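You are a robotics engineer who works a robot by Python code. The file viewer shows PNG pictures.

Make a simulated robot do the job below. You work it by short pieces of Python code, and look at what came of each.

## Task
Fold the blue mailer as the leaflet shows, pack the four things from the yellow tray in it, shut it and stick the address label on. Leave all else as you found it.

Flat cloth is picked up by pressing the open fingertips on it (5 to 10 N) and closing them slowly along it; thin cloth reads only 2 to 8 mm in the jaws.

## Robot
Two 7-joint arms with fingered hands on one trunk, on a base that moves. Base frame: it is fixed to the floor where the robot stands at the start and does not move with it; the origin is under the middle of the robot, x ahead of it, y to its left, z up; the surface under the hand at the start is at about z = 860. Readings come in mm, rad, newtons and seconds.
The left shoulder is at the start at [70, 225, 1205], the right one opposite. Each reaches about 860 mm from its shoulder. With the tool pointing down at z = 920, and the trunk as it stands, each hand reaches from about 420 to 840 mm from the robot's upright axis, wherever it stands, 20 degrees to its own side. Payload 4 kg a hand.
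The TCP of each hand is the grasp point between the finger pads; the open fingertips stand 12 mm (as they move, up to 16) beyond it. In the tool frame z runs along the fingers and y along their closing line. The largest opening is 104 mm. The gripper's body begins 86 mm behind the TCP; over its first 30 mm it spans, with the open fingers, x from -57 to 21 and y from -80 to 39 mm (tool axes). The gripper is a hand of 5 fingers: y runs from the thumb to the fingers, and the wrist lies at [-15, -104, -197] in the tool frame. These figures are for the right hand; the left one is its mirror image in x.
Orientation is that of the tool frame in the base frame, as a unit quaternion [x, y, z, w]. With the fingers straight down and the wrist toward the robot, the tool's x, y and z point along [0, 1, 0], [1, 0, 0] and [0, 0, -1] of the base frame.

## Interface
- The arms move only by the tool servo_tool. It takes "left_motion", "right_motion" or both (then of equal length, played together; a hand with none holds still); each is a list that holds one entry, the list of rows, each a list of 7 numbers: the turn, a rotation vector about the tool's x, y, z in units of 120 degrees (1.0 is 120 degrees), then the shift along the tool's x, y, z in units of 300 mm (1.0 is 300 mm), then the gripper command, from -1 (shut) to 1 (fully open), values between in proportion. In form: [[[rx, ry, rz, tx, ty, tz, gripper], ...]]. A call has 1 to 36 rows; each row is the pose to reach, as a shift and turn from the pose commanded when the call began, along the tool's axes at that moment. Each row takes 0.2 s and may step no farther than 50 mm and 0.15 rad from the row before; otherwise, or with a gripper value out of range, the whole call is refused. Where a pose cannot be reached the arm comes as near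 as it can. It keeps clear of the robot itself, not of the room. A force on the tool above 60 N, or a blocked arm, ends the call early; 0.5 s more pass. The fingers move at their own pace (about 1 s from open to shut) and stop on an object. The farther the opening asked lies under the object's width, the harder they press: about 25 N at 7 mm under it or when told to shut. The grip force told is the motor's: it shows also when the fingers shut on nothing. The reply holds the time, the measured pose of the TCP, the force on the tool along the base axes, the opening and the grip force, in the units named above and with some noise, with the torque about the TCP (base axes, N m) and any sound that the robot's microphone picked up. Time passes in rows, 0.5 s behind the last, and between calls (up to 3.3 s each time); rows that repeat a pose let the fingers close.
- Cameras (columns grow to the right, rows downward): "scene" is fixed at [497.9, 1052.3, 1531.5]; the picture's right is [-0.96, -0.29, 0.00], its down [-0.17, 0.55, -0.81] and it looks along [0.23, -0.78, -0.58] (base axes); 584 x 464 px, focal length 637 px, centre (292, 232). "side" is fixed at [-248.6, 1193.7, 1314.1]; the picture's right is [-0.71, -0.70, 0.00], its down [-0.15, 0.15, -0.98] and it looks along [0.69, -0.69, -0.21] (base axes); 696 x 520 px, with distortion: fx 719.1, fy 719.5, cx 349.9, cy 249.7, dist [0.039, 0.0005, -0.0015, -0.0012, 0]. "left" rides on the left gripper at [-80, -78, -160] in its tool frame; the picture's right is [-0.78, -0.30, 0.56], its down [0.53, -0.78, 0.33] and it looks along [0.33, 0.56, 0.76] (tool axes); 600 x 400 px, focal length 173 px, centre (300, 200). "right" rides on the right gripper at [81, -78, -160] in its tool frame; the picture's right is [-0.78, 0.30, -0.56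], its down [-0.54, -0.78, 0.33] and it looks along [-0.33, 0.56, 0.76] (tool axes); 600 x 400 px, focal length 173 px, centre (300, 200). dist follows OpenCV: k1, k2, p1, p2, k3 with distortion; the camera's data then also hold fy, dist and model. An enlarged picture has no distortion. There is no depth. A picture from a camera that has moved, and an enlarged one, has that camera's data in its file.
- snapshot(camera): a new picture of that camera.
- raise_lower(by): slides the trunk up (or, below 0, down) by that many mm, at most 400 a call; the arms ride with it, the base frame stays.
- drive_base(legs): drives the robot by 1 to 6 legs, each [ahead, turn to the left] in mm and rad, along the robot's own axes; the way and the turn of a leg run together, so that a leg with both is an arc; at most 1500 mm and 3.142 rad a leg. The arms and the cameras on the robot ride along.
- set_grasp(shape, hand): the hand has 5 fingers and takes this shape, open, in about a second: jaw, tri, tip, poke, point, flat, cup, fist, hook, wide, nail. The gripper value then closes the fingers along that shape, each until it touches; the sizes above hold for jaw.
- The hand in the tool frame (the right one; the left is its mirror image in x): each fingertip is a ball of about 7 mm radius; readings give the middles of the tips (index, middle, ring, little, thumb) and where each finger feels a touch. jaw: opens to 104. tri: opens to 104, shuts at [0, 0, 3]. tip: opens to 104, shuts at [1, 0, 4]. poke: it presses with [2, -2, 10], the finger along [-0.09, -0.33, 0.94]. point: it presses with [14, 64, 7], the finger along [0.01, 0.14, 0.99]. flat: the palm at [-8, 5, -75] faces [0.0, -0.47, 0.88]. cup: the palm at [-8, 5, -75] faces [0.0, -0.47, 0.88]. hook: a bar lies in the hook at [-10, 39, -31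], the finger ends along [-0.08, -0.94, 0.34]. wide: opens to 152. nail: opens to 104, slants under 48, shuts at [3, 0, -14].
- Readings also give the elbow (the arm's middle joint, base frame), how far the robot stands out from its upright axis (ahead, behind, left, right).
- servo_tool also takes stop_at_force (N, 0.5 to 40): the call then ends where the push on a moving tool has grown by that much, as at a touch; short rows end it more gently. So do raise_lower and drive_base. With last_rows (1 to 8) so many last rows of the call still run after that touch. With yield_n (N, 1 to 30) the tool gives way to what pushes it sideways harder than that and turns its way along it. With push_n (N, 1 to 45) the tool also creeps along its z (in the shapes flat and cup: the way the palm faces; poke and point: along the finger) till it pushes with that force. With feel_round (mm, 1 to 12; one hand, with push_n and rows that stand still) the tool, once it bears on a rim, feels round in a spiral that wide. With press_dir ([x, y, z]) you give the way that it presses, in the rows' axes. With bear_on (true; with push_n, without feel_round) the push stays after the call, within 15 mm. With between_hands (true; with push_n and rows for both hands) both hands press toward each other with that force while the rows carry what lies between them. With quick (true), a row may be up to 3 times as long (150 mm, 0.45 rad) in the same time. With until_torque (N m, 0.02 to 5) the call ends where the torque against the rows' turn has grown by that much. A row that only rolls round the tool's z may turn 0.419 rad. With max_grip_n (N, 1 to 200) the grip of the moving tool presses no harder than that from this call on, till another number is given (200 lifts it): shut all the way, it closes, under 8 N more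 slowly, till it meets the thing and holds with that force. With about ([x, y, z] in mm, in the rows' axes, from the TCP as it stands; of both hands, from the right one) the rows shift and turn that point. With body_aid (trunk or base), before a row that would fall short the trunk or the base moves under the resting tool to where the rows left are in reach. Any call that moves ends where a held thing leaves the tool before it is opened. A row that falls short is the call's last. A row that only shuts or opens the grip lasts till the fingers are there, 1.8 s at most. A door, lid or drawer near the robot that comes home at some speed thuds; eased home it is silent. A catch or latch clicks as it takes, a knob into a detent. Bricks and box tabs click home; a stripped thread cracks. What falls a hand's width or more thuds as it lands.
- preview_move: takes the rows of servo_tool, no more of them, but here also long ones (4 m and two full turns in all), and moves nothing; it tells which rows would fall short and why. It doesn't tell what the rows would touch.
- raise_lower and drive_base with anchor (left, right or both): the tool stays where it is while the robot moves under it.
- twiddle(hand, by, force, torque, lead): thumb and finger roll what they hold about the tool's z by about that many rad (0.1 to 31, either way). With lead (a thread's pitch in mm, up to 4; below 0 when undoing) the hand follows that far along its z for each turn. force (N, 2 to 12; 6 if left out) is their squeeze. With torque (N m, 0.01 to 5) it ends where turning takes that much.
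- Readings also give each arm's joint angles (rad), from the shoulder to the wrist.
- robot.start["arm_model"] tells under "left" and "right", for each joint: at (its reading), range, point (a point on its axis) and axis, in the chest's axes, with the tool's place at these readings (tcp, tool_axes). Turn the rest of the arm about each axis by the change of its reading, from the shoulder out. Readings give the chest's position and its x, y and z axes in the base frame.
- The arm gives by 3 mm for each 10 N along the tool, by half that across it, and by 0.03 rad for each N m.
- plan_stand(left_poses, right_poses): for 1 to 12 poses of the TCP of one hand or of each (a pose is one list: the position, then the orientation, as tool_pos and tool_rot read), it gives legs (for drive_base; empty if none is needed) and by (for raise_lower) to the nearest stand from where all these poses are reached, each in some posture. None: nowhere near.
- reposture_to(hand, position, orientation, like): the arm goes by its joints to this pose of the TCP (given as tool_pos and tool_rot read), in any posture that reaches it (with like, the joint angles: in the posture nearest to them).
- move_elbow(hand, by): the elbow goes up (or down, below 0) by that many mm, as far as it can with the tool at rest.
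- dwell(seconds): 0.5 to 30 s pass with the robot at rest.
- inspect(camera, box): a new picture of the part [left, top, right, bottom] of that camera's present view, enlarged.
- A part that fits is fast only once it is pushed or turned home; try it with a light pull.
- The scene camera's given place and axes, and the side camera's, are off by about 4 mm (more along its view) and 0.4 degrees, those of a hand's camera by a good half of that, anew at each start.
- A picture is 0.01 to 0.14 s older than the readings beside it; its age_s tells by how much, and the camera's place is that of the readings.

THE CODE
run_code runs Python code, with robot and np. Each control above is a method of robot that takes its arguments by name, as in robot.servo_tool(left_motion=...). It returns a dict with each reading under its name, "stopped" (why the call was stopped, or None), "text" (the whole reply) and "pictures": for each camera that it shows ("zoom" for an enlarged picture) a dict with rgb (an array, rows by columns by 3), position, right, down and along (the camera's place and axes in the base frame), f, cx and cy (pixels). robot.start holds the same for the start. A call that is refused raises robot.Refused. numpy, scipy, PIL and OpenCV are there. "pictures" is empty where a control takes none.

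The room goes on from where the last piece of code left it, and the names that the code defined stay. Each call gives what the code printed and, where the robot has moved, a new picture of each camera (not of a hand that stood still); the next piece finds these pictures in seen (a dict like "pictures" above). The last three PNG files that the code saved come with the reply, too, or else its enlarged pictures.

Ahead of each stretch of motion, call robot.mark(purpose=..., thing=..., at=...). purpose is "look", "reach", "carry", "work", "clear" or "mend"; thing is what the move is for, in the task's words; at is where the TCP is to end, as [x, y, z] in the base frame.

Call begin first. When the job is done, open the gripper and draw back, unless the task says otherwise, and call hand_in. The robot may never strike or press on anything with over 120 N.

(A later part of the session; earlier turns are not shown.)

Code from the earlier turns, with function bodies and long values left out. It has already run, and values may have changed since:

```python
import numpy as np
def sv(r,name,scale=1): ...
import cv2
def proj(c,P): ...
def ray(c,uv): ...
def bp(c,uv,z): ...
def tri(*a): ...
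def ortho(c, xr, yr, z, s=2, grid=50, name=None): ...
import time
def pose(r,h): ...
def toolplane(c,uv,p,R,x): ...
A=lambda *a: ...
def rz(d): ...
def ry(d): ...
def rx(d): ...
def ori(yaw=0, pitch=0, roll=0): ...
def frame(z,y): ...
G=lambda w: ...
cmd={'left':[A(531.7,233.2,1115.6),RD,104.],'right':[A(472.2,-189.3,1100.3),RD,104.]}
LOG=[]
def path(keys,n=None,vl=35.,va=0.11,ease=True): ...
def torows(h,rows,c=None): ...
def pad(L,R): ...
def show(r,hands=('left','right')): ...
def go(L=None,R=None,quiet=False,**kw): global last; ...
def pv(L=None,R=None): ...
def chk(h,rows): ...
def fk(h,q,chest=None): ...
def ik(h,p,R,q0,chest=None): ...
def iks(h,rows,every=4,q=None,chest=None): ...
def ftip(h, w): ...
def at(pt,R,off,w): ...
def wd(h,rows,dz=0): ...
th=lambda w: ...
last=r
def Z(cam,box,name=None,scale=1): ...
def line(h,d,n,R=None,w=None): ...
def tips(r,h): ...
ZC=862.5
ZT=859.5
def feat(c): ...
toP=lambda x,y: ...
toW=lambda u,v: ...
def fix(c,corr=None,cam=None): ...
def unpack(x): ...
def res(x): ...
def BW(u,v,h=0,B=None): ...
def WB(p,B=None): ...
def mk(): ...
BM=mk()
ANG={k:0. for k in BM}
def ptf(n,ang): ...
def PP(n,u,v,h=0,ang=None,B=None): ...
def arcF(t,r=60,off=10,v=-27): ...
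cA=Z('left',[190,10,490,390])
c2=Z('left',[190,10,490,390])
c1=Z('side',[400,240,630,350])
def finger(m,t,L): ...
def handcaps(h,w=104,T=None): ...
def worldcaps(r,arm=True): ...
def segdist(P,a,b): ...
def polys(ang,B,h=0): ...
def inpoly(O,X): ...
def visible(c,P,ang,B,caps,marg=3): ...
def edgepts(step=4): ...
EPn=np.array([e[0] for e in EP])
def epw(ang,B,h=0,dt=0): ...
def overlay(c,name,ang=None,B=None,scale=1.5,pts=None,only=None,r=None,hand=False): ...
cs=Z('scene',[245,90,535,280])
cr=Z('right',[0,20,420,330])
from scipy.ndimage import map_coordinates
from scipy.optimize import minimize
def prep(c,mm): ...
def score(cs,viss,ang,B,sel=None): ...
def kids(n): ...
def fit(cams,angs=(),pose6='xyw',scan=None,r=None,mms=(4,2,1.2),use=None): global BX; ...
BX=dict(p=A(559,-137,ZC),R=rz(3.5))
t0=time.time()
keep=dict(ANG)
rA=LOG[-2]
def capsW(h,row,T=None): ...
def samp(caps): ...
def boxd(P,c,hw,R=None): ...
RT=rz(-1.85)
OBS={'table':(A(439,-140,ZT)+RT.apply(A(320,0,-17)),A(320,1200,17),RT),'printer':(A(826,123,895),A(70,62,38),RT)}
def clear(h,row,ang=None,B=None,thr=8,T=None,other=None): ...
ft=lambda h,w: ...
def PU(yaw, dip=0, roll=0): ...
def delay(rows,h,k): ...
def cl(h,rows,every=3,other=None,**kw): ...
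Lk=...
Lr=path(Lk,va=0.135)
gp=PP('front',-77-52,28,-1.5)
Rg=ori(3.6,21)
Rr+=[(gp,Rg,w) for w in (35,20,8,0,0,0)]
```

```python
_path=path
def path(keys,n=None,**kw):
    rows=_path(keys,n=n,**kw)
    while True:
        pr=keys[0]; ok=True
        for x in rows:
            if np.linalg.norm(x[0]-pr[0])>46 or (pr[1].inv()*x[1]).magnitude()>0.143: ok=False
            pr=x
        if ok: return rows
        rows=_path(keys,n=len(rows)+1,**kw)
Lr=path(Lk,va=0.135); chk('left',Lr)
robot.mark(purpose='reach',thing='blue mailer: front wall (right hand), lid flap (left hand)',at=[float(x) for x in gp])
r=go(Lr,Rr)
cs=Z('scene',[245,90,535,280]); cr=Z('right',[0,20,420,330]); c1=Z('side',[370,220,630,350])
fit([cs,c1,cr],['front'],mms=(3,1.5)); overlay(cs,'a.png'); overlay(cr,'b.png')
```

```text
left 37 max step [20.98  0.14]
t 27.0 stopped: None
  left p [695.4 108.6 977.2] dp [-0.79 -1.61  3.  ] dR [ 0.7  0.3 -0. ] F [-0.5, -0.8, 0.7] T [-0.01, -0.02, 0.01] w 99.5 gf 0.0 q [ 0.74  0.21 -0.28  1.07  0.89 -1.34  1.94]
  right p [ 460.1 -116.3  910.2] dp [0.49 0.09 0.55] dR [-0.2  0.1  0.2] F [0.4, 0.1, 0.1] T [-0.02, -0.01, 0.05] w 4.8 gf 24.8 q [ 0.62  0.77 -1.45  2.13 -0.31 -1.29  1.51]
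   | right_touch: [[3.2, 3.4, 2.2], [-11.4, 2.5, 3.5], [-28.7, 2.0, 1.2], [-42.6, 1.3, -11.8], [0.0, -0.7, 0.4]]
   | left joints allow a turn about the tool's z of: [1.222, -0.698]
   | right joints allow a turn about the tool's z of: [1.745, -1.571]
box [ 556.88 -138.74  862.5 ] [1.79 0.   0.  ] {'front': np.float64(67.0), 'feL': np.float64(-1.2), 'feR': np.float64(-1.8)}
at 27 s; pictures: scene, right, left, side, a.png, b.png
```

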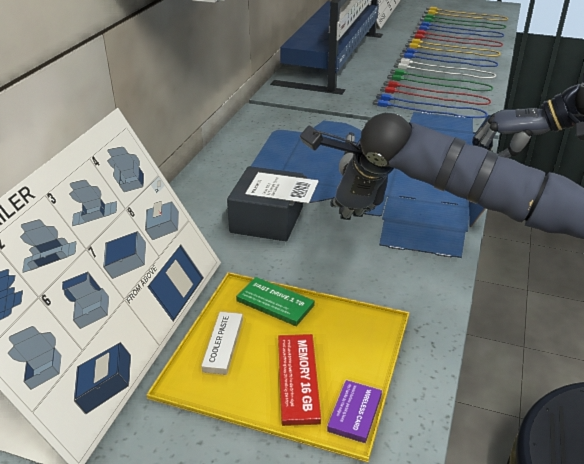

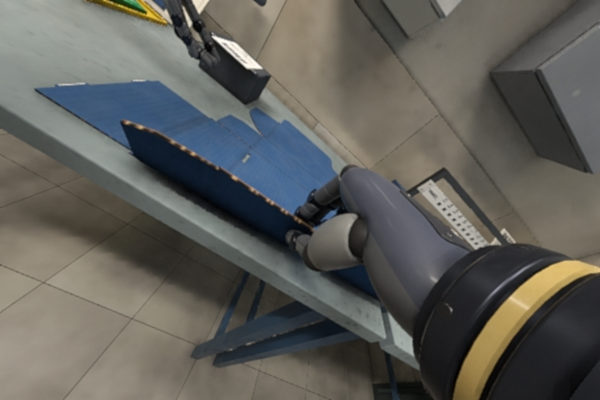

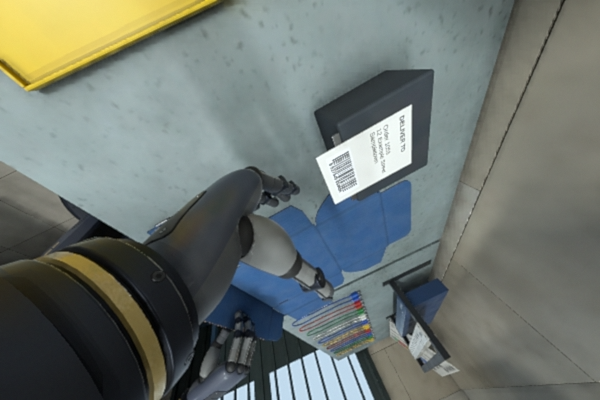

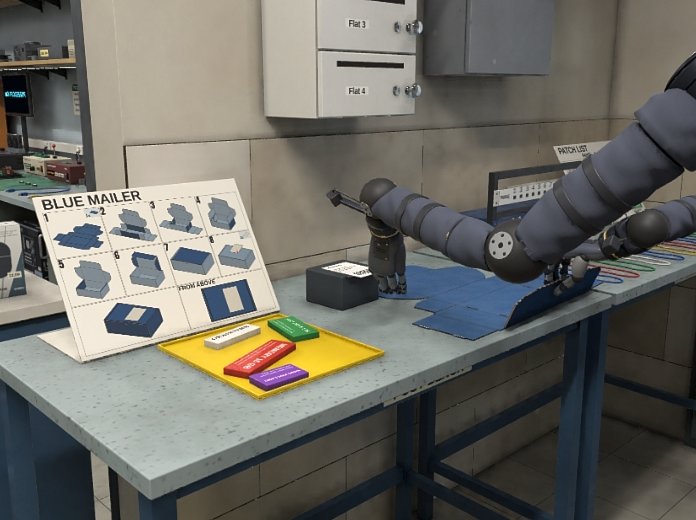

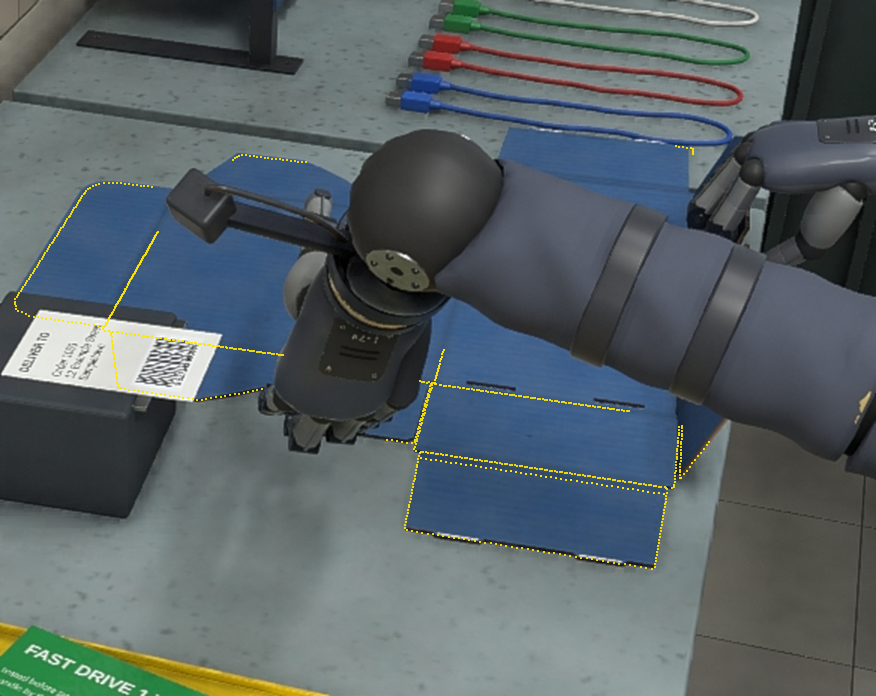

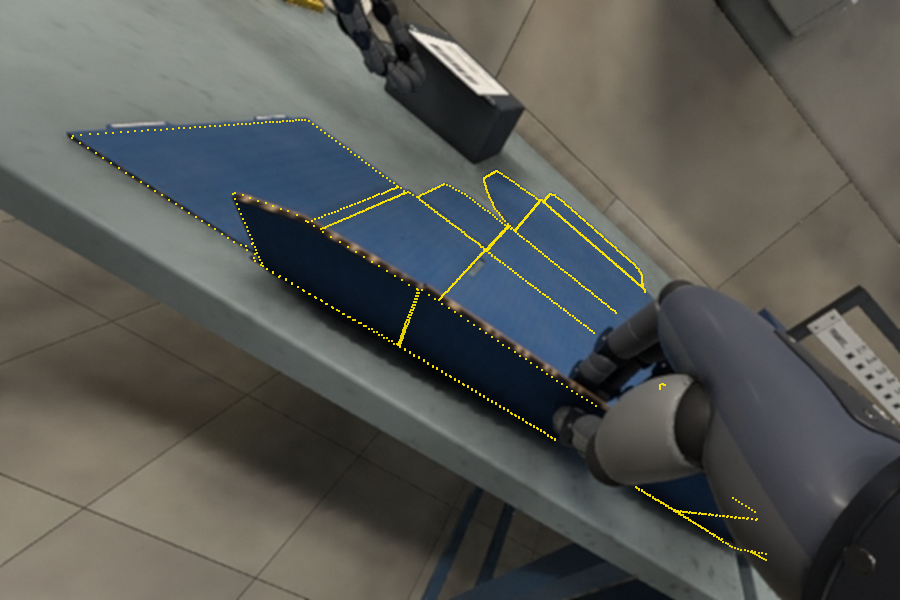

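```python
def sync(h,r=None):
    p,R=pose(r or last,h); cmd[h][0]=p; cmd[h][1]=R
sync('left')
cLab=Z('left',[290,50,450,220])
Rk=[tuple(cmd['right']),(A(440,-113,925),ori(2.5,26),0),(A(402,-100,950),ori(0.5,32),0),(A(385,-67,962),ori(0,34),0)]
Rr=path(Rk,vl=12,va=.05); wd('right',Rr)
Bp=dict(p=A(490,-92,ZC+48),R=rz(-1.85)*ry(4)); print(clear('left',tuple(cmd['left']),ang=dict(front=55,back=-3),B=Bp,thr=25))
robot.mark(purpose='carry',thing='blue mailer: lift its front to free the lid',at=[385,-67,962])
r=go(R=Rr+[Rr[-1]]*2)
cs=Z('scene',[245,90,555,300]); cr=Z('right',[0,20,420,330]); c1=Z('side',[370,220,630,350],'c.png',1.5); c2=Z('left',[120,140,440,380],'b.png',1.5)
```

```text
right wrist dist [344 339 332 325 318 312 306 303 301 300 301 303 304]
{}
t 30.2 stopped: None
  left p [695.5 108.6 977.3] dp [0.1 0.  0.1] dR [ 0.  -0.  -0.2] F [0.3, 0.5, 0.7] T [0.0, 0.01, -0.01] w 99.5 gf 0.1 q [ 0.74  0.21 -0.28  1.08  0.89 -1.35  1.94]
  right p [385.7 -67.8 960.9] dp [ 0.7 -0.8 -1.1] dR [-0.3 -0.1 -0.1] F [0.6, -0.5, -1.0] T [-0.03, 0.0, -0.07] w 3.2 gf 25.1 q [ 0.45  0.59 -1.56  2.28 -0.79 -1.65  1.48]
   | left_mean force: [0.16, 0.21, 0.22]
   | right_mean force: [0.26, 0.24, -0.49]
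   | right_touch: [[9.1, 4.8, 2.8], [-10.2, 2.3, 0.3], [-26.8, 0.0, -0.9], -, [2.3, 1.1, 2.5]]
   | right joints allow a turn about the tool's z of: [1.396, -4.014]
at 30 s; pictures: scene, right, side, c.png, b.png
```

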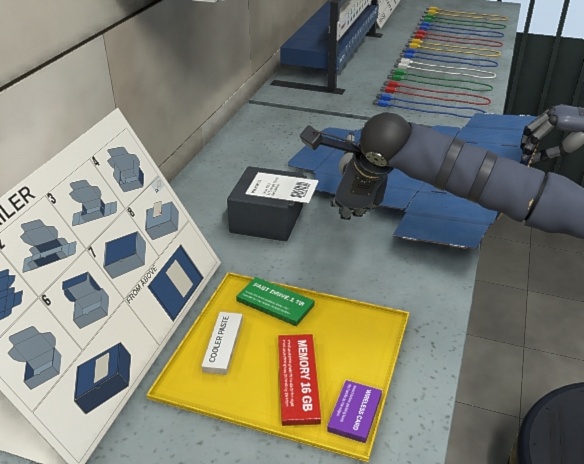

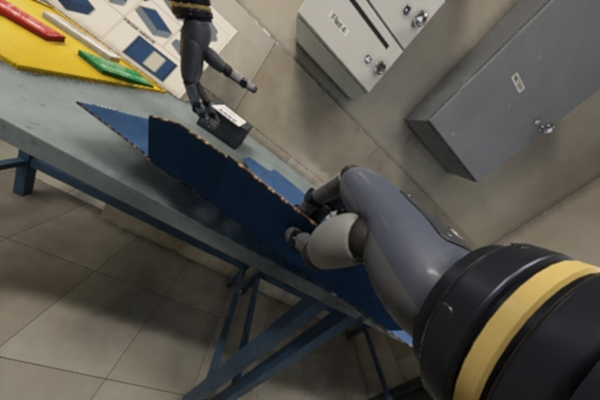

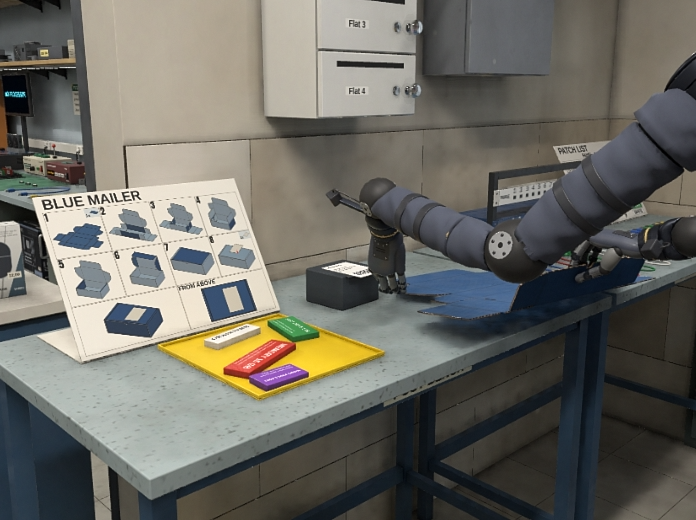

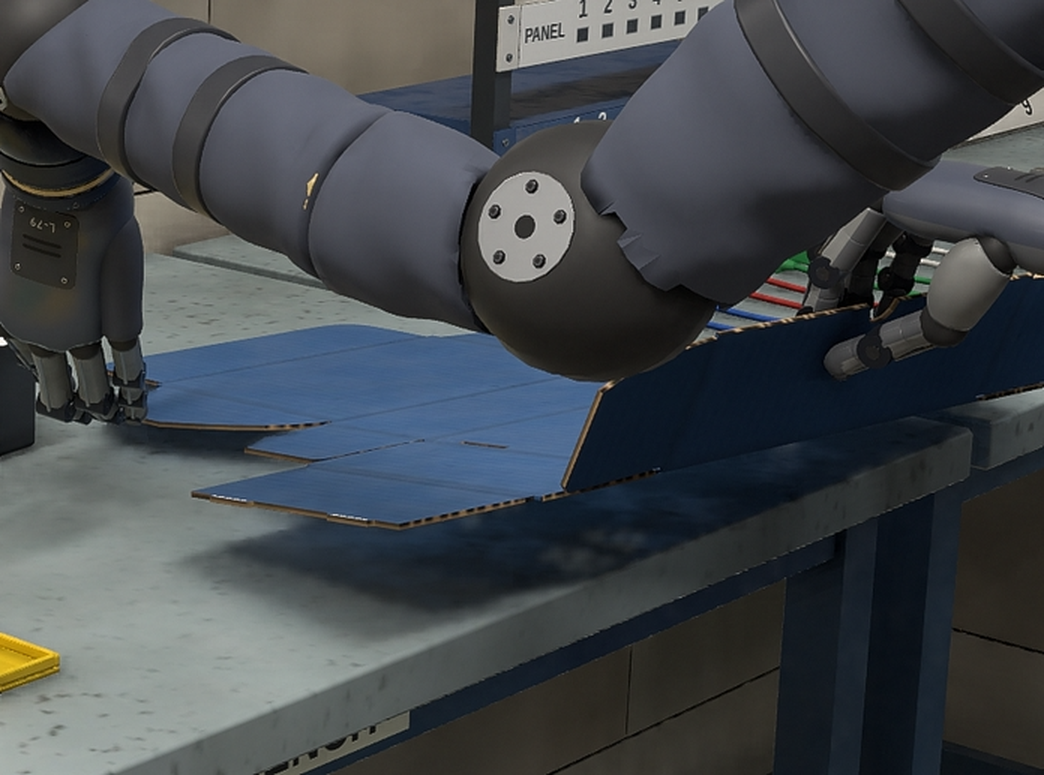

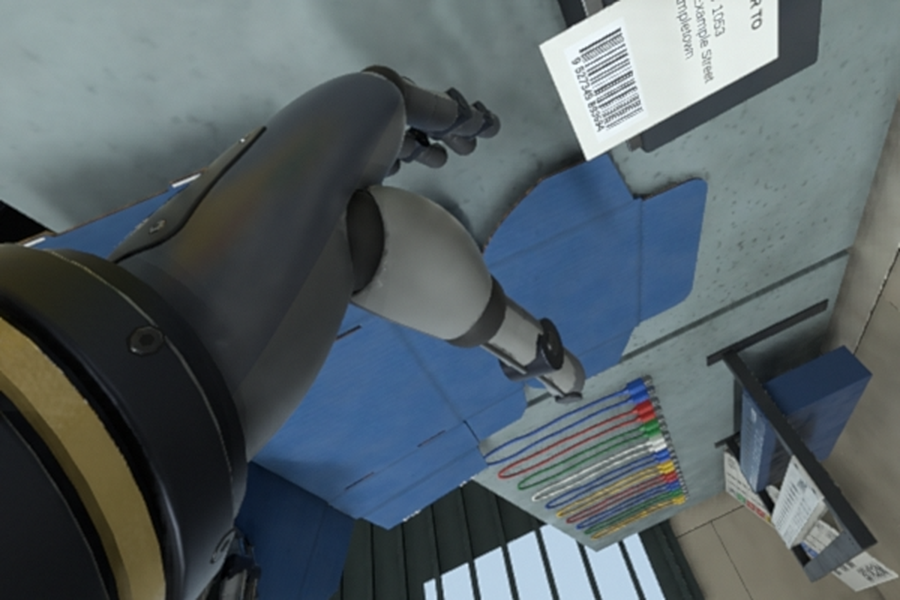

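```python
BX=dict(p=A(486,-90,ZC+43),R=rz(-3)*ry(6.5)); ANG.update(front=62,back=0,lid=0,feL=0,feR=0)
fit([cs,c1,c2,cr],['front','back','lid','outL','outR'],pose6='xyzwpr',mms=(6,3.5,2,1.3))
overlay(cs,'a.png'); overlay(c1,'b.png'); overlay(c2,'c.png')
for n,u,v in [('dustL',170,143),('dustL',192,161),('dustL',219,177),('dustL',273,177),('beL',137,191),('beL',149,168),('tuck',373,87),('tuck',373,-87),('inL',71,281)]: print(n,PP(n,u,v,-3))
```

```text
box [ 477.65 -104.61  903.69] [-10.45   6.92   0.55] {'front': np.float64(62.0), 'back': np.float64(0.8), 'lid': np.float64(1.0), 'outL': np.float64(-0.1), 'outR': np.float64(0.5)}
dustL [669.62   5.39 883.1 ]
dustL [694.45  19.1  881.3 ]
dustL [723.82  29.95 879.03]
dustL [776.7   20.17 874.17]
beL [646.04  58.55 886.83]
beL [653.58  33.77 885.32]
tuck [858.21 -86.41 864.33]
tuck [ 826.44 -257.48  862.67]
inL [597.88 158.96 894.53]
at 30 s; pictures: a.png, b.png, c.png
```

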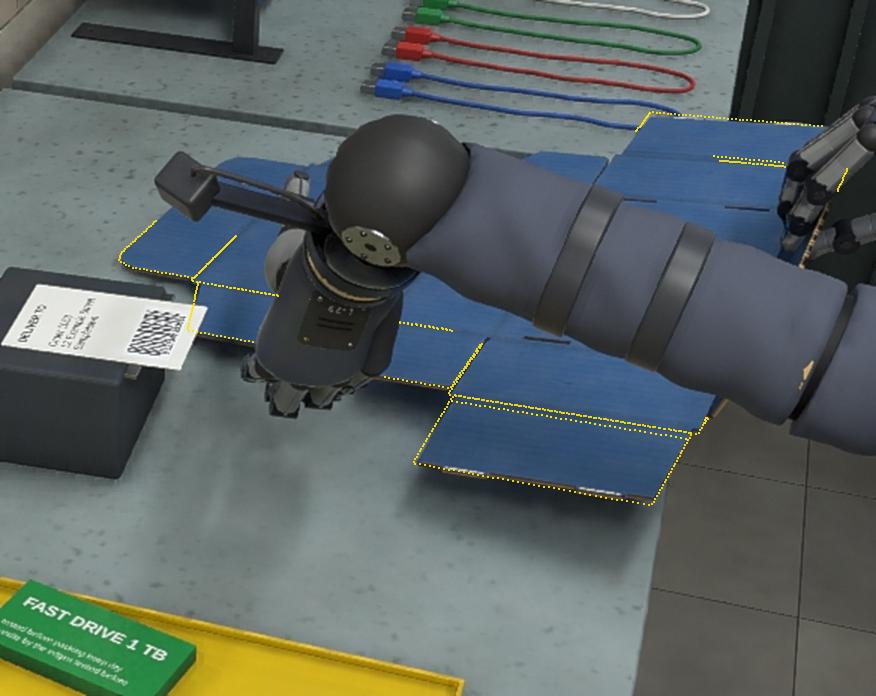

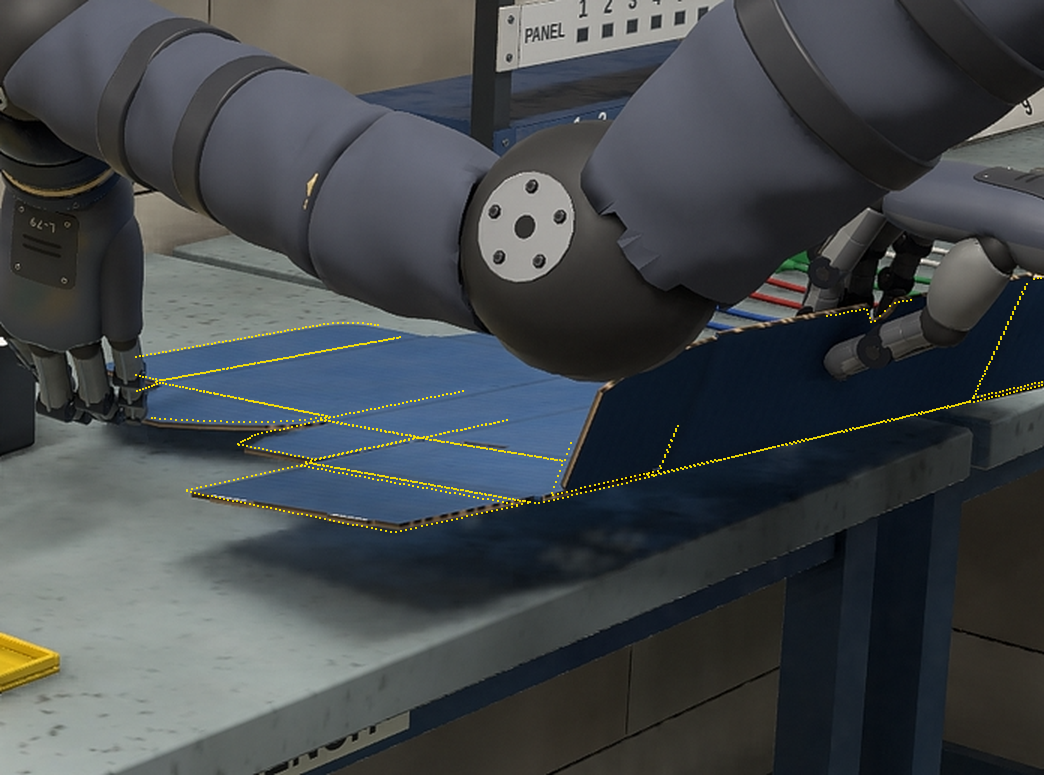

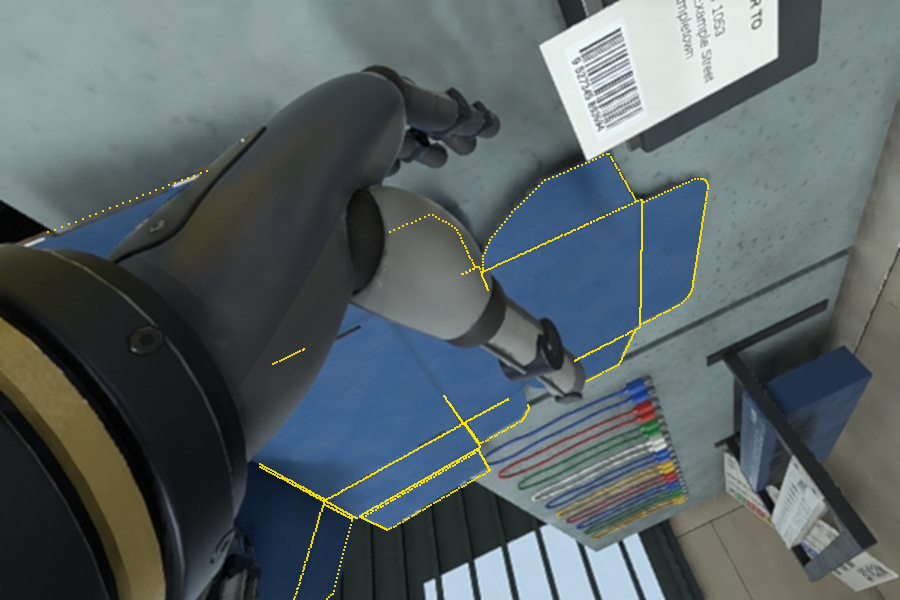

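```python
Rr=path([tuple(cmd['right']),(A(388,-92,987),ori(6,50),0)],vl=10,va=.045); wd('right',Rr)
Lr=path([tuple(cmd['left']),at((690,78,880),PU(-74,16,6),ft('left',104),104)],n=len(Rr)); wd('left',Lr); cl('left',Lr,thr=10)
p=pv(Lr,Rr)
if 'every row is in reach' in p['text']:
    robot.mark(purpose='reach',thing='blue mailer: left lid flap',at=[690,78,880])
    r=go(Lr,Rr+[Rr[-1]]*2)
    cs=Z('scene',[245,90,555,300]); cr=Z('right',[0,20,420,330]); c1=Z('side',[370,220,630,350]); c2=Z('left',[120,120,440,360])
    BX=dict(p=A(484,-122,ZC+60),R=rz(-5)*ry(9.3)); ANG.update(front=60)
    fit([cs,c1,c2,cr],['front','back','lid'],pose6='xyzwpr',mms=(9,6,3.5,2,1.3))
    overlay(cs,'a.png'); overlay(c1,'b.png'); overlay(c2,'c.png')
    for n,u,v in [('dustL',170,143),('dustL',192,161),('dustL',219,177),('dustL',273,177),('beL',137,191),('beL',149,168),('tuck',373,87),('tuck',373,-87),('inL',71,281)]: print(n,PP(n,u,v,-3))
    print(tips(r,'left'))
```

```text
right wrist dist [303 302 302 302 303 304 305 306 307]
left wrist dist [570 574 578 582 586 590 594 598 599]
9 rows: every row is in reach
left fingertips at the last pose, as now bent (base frame): [[707.0, 84.0, 882.0], [691.0, 79.0, 879.0], [673.0, 79.0, 877.0], [654.0, 92.0, 884.0], [697.0, 50.0, 994.0]]
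right fingertips at the last pose, as now bent (base frame): [[395.0, -84.0, 991.0], [395.0, -103.0, 991.0], [393.0, -120.0, 991.0], [386.0, -136.0, 1000.0], [385.0, -91.0, 983.0]]
t 32.6 stopped: None
  left p [699.2  68.5 934.4] dp [ 1.13  1.34 -4.21] dR [ 0.  -0.  -0.4] F [-1.5, 0.1, 0.4] T [0.01, 0.02, -0.02] w 99.5 gf 0.0 q [ 0.82  0.12 -0.31  0.83  0.88 -1.29  1.86]
  right p [388.9 -92.5 986.9] dp [ 0.9 -0.5 -0.1] dR [-0.3  0.  -0. ] F [-0.8, 0.9, -1.5] T [-0.01, 0.09, -0.02] w 3.7 gf 24.4 q [ 0.46  0.76 -1.68  2.27 -1.13 -1.52  1.65]
   | left_mean force: [0.14, 0.03, 0.05]
   | right_mean force: [-0.05, 0.0, -0.41]
   | right_touch: [[7.0, 4.8, 2.1], [-9.7, 2.6, 0.9], [-26.1, -0.3, -1.1], [-41.0, 1.1, -14.5], [0.5, 0.1, 1.3]]
   | left joints allow a turn about the tool's z of: [1.222, -0.349]
   | right joints allow a turn about the tool's z of: [2.094, -3.665]
box [ 490.32 -116.85  929.18] [-2.97  9.6   4.67] {'front': np.float64(50.6), 'back': np.float64(-0.2), 'lid': np.float64(1.7), 'outL': np.float64(-0.1), 'outR': np.float64(0.5)}
dustL [666.65  16.94 909.49]
dustL [689.57  33.67 907.81]
dustL [717.31  48.14 905.26]
dustL [770.68  45.26 897.6 ]
beL [637.16  66.41 918.52]
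beL [647.46  42.92 914.63]
tuck [863.65 -49.59 876.18]
tuck [ 852.3  -222.66  862.2 ]
inL [578.04 159.3  936.66]
[[706.93  83.86 879.27]
 [691.52  79.91 875.53]
 [673.99  79.04 873.94]
 [654.52  92.32 879.97]
 [698.36  49.68 991.28]]
at 33 s; pictures: scene, right, left, side, a.png, b.png, c.png
```

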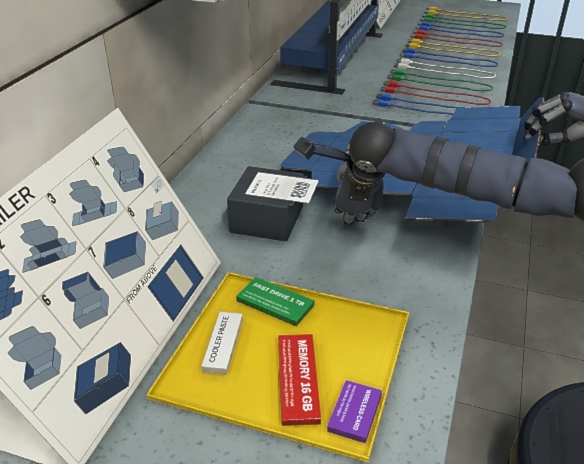

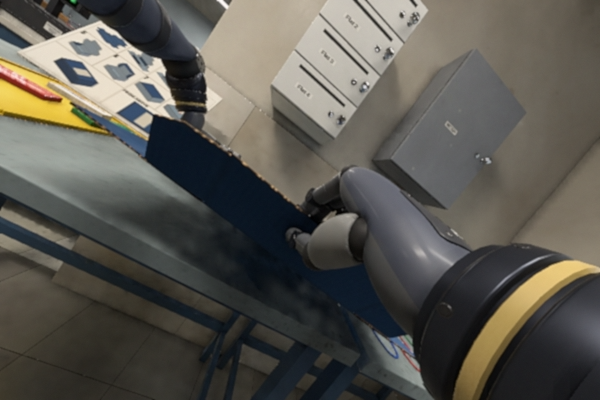

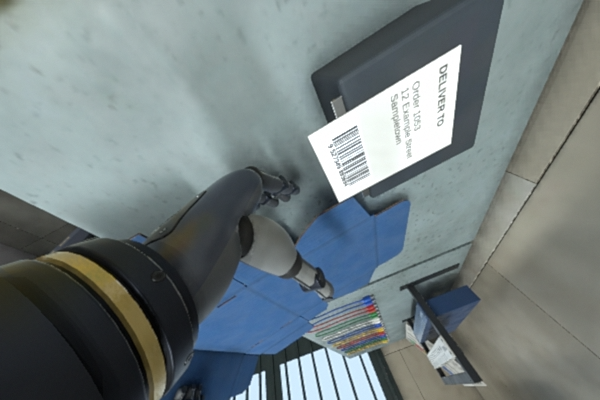

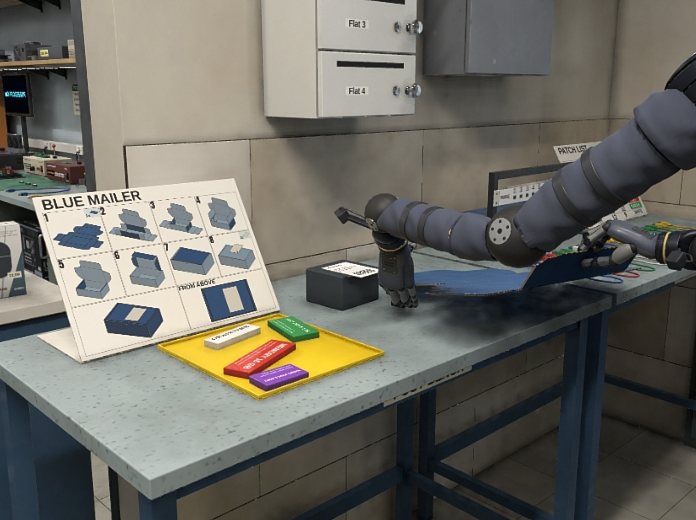

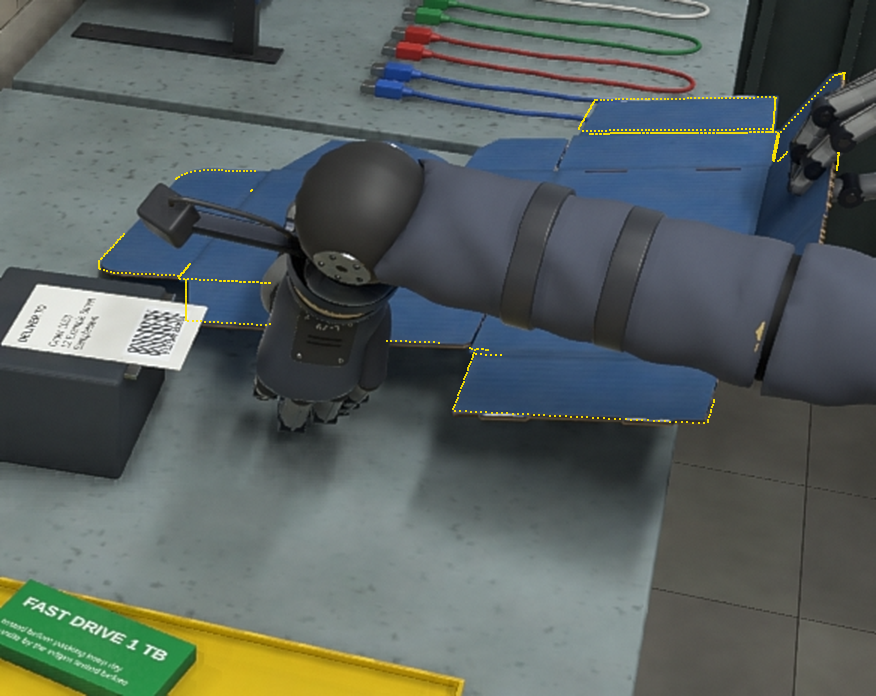

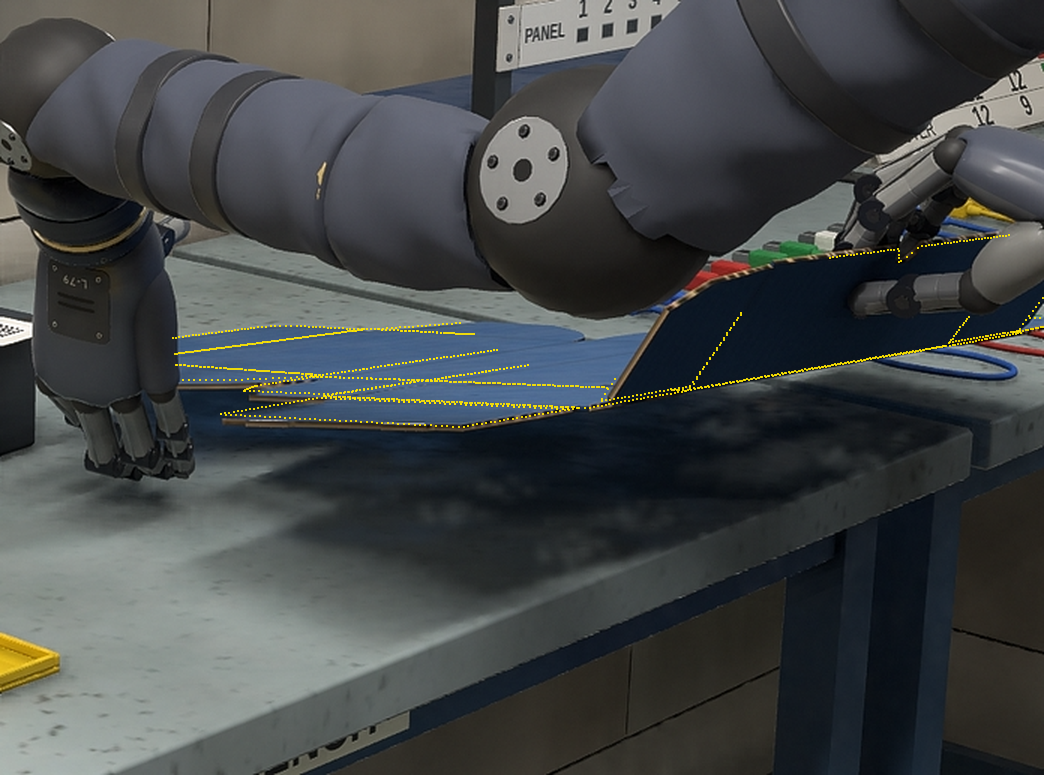

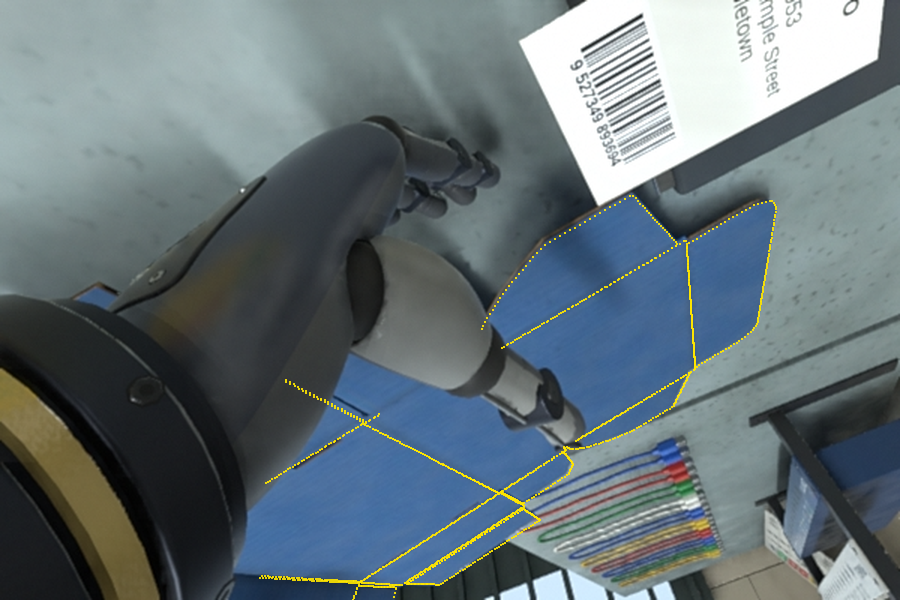

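```python
Ent=at((706,-8,884),PU(-74,6,6),ft('left',104),104)
Lr=path([tuple(cmd['left']),Ent],vl=14); cl('left',Lr,every=1,thr=8); wd('left',Lr)
Bf=dict(p=A(490,-117,ZC),R=rz(-2.5))
Rh=at(BW(-14,66,7,Bf),ori(-2.5,0),ft('right',104),104)
print('holder',clear('right',Rh,ang=dict(front=67,back=122,lid=16),B=Bf,thr=15)); wd('right',[Rh])
def sdist(h,row,n,ang,B,names):
    P,rad,N=samp([c for c in capsW(h,row) if c[0] in names]); R,t=ptf(n,ang); Q=(B['R'].inv().apply(P-B['p'])-t)@R; return Q,rad
def arcB(t,yaw,dip,roll,B,u=207,v=126,w=104,flex=15):
    ang=dict(front=67,back=t,lid=flex*min(1,t/40)); R=PU(yaw,dip,roll)
    row=at(PP('dustL',u,v,-10.3,ang,B),R,ft('left',w),w)
    Q,rad=sdist('left',row,'lid',ang,B,('idx3','mid3','ring3')); e=(Q[:,2]+rad).max()+3
    nrm=PP('lid',u,v,1,ang,B)-PP('lid',u,v,0,ang,B)
    return (row[0]-e*nrm,R,w),ang
for t,yaw,dip,roll in [(12,-76,2,10),(30,-80,0,28),(50,-86,4,48),(70,-92,10,66),(90,-98,16,80),(106,-102,22,88),(122,-104,28,92)]:
    row,ang=arcB(t,yaw,dip,roll,Bf); print(t,row[0].round(),clear('left',row,ang,Bf,thr=6,other=Rh)); wd('left',[row])
```

```text
left 4 {'beL': ('lit1', 7.0)}
  left 5 {'beL': ('lit1', 2.3), 'dustL': ('idx2', 6.0)}
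  left 6 {'beL': ('lit1', -0.4), 'dustL': ('idx1', -0.2)}
  left 7 {'beL': ('lit1', -1.5), 'dustL': ('idx1', -2.3)}
left wrist dist [600 602 605 607 610 613 617 618]
holder {'base': ('mid3', -0.3), 'front': ('th1', -7.0), 'tuck': ('ring', 3.3), 'table': ('mid3', 2.7)}
right wrist dist [385]
12 [702.   2. 943.] {'beL': ('lit1', 5.7), 'dustL': ('idx1', -7.0)}
left wrist dist [612]
30 [669.   1. 983.] {'dustL': ('lit3', -7.3)}
left wrist dist [559]
50 [ 621.   -0. 1011.] {'dustL': ('lit3', -7.3)}
left wrist dist [505]
70 [ 569.    3. 1021.] {'dustL': ('lit3', -6.7)}
left wrist dist [463]
90 [ 518.   11. 1016.] {'dustL': ('lit3', -5.1)}
left wrist dist [437]
106 [ 480.   18. 1004.] {'dustL': ('lit3', -2.9)}
left wrist dist [422]
122 [447.  22. 986.] {'dustL': ('lit3', -1.6)}
left wrist dist [403]
at 33 s; pictures: none, as the robot has not moved
```

```python
SB=[(12,-76,2,20),(30,-82,4,46),(50,-88,12,72),(70,-92,24,100),(90,-92,38,126),(106,-90,48,146),(122,-88,56,162)]
K=[]
for t,yaw,dip,roll in SB:
    row,ang=arcB(t,yaw,dip,roll,Bf,u=203,v=122); K.append(row); print(t,row[0].round(),clear('left',row,ang,Bf,thr=6,other=Rh))
Ar=path(K,vl=16,va=.11); wd('left',Ar); iks('left',Ar,every=6)
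Ent=at((705,-4,881),PU(-76,4,10),ft('left',104),104)
Lr=path([tuple(cmd['left']),Ent],vl=14); cl('left',Lr,every=1,thr=4)
gp=PP('front',-129,28,-1.5,dict(front=67),Bf)
Rr=path([tuple(cmd['right']),(gp+A(0,0,0),ori(1,22),0)],vl=12,va=.07); wd('right',Rr)
Rr=delay(Rr,'right',len(Lr)-1)
pv(Lr,Rr);
```

```text
12 [688.  -4. 940.] {'beL': ('lit1', -1.9), 'dustL': ('idx1', -9.1), 'table': ('ring2', 2.7)}
30 [650.  -8. 972.] {'dustL': ('idx1', -9.5)}
50 [602.  -6. 989.] {'lid': ('idx3', 5.4), 'dustL': ('idx1', -9.5)}
70 [558.   5. 984.] {'lid': ('idx3', 2.2), 'dustL': ('idx1', -9.5)}
90 [523.  22. 974.] {'lid': ('idx3', 1.3), 'dustL': ('idx1', -9.1)}
106 [500.  37. 963.] {'lid': ('idx3', 1.9), 'dustL': ('idx3', -0.0)}
122 [478.  49. 949.] {'lid': ('idx3', 3.3), 'dustL': ('idx3', -0.0)}
left wrist dist [589 585 579 571 562 551 541 532 522 512 504 497 493 489 486 483 481 478 476 474 472 470 468 467 466 464 463 461 460 460 460]
0 [ 0.66  0.04 -0.29  0.94  1.01 -1.01  1.6 ] err 0.0 0.000 elbow [ 287.  233. 1058.] wrist [ 592.  171. 1040.]
6 [ 0.52  0.17 -0.44  1.26  1.06 -0.81  1.4 ] err 0.0 0.000 elbow [ 248.  273. 1033.] wrist [ 541.  171. 1047.]
12 [ 0.4   0.33 -0.55  1.52  1.17 -0.59  0.86] err 0.0 0.000 elbow [ 208.  323. 1023.] wrist [ 485.  183. 1045.]
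18 [ 0.33  0.43 -0.55  1.59  1.54 -0.57 -0.04] err 0.0 0.000 elbow [ 184.  353. 1024.] wrist [ 460.  211. 1035.]
24 [ 0.3   0.49 -0.5   1.64  1.67 -0.79 -0.72] err 0.0 0.000 elbow [ 174.  372. 1029.] wrist [ 454.  238. 1044.]
30 [ 0.32  0.53 -0.52  1.67  1.66 -0.94 -0.97] err 0.0 0.000 elbow [ 176.  384. 1037.] wrist [ 453.  245. 1054.]
  left 5 {'beL': ('palm', 3.4)}
  left 6 {'beL': ('palm', -3.6)}
  left 7 {'beL': ('palm', -4.6), 'dustL': ('idx1', 2.3)}
right wrist dist [307 306 306 306 307 309 312 315 319 320]
17 rows: every row is in reach
left fingertips at the last pose, as now bent (base frame): [[721.0, 2.0, 883.0], [705.0, -3.0, 879.0], [688.0, -2.0, 876.0], [669.0, 12.0, 878.0], [697.0, -10.0, 998.0]]
right fingertips at the last pose, as now bent (base frame): [[401.0, -79.0, 909.0], [400.0, -96.0, 910.0], [396.0, -112.0, 911.0], [394.0, -127.0, 923.0], [388.0, -85.0, 907.0]]
at 33 s; pictures: scene, side
```

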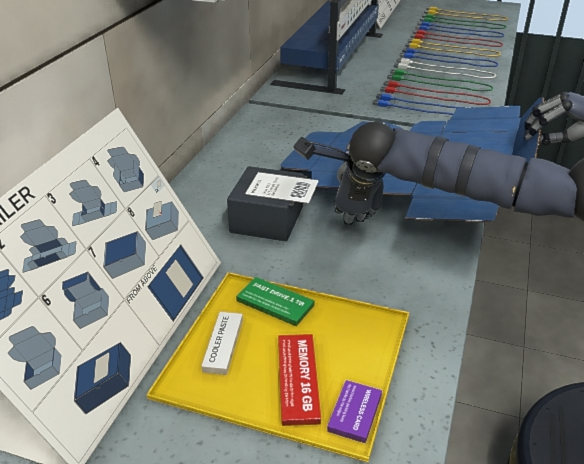

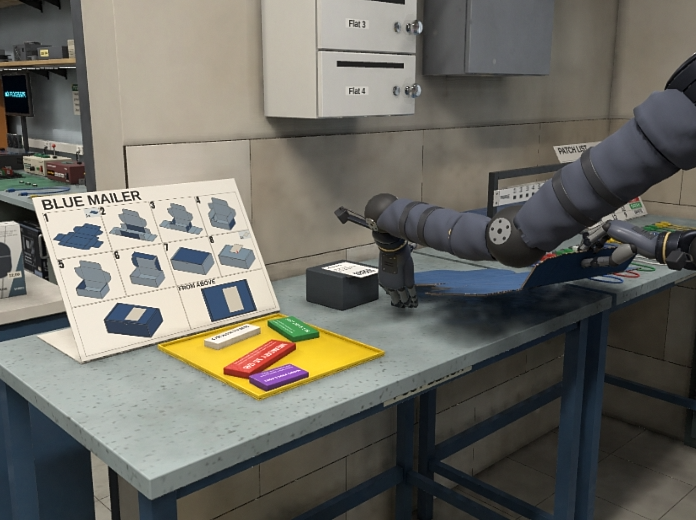

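```python
Ent=at((710,2,882),PU(-77,4,10),ft('left',104),104)
Lr=path([tuple(cmd['left']),Ent],vl=14); cl('left',Lr,every=1,thr=2)
Rr=delay(path([tuple(cmd['right']),(gp,ori(1,22),0)],vl=12,va=.07),'right',len(Lr)-1)
robot.mark(purpose='reach',thing='blue mailer: left fingers under the lid, front set down',at=[float(x) for x in Ent[0]])
r=go(Lr,Rr+[Rr[-1]]*2)
cs=Z('scene',[245,90,555,300]); cr=Z('right',[0,20,420,330]); c1=Z('side',[370,220,630,350]); c2=Z('left',[120,100,480,380])
BX=dict(p=A(490,-117,ZC+6),R=rz(-2.5)*ry(-5)*rx(3)); ANG.update(front=64,back=3,lid=-3,outL=0,outR=0)
fit([cs,c1,c2,cr],['front','back','lid','dustL'],pose6='xyzwpr',mms=(9,6,3.5,2,1.3))
overlay(cs,'a.png'); overlay(c1,'b.png'); overlay(c2,'c.png'); print(tips(r,'left'))
```

```text
t 36.6 stopped: None
  left p [711.4   2.4 939.8] dp [ 0.78  0.46 -2.35] dR [ 0.1  0.2 -0.3] F [-0.1, -0.5, 0.0] T [-0.02, 0.01, 0.01] w 96.5 gf 0.1 q [ 0.86 -0.   -0.23  0.63  1.01 -1.13  1.61]
  right p [392.7 -85.5 910.4] dp [ 0.08 -0.78  0.62] dR [-0.1  0.1 -0.2] F [-0.8, 0.5, 0.1] T [0.04, -0.03, -0.03] w 4.3 gf 24.4 q [ 0.5   0.66 -1.52  2.23 -0.5  -1.54  1.53]
   | left_mean force: [-0.13, 0.05, -0.5]
   | left_touch: [[-7.8, 45.1, -23.1], -, -, -, -]
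   | right_mean force: [-0.33, -0.31, -0.31]
   | right_touch: [[7.8, 2.7, 3.4], [-10.2, 0.3, 2.7], [-27.4, -1.8, 1.1], -, [0.2, -1.6, 1.2]]
   | left joints allow a turn about the tool's z of: [1.047, -0.175]
   | right joints allow a turn about the tool's z of: [1.571, -1.92]
box [ 489.61 -118.77  868.39] [-6.33 -5.34  1.97] {'front': np.float64(71.5), 'back': np.float64(4.1), 'lid': np.float64(-2.5), 'dustL': np.float64(1.6)}
[[726.71   5.98 885.36]
 [710.98   2.99 879.35]
 [693.7    2.76 875.85]
 [674.72  17.93 877.02]
 [703.05  -5.38 998.62]]
at 37 s; pictures: scene, right, left, side, a.png, b.png, c.png
```

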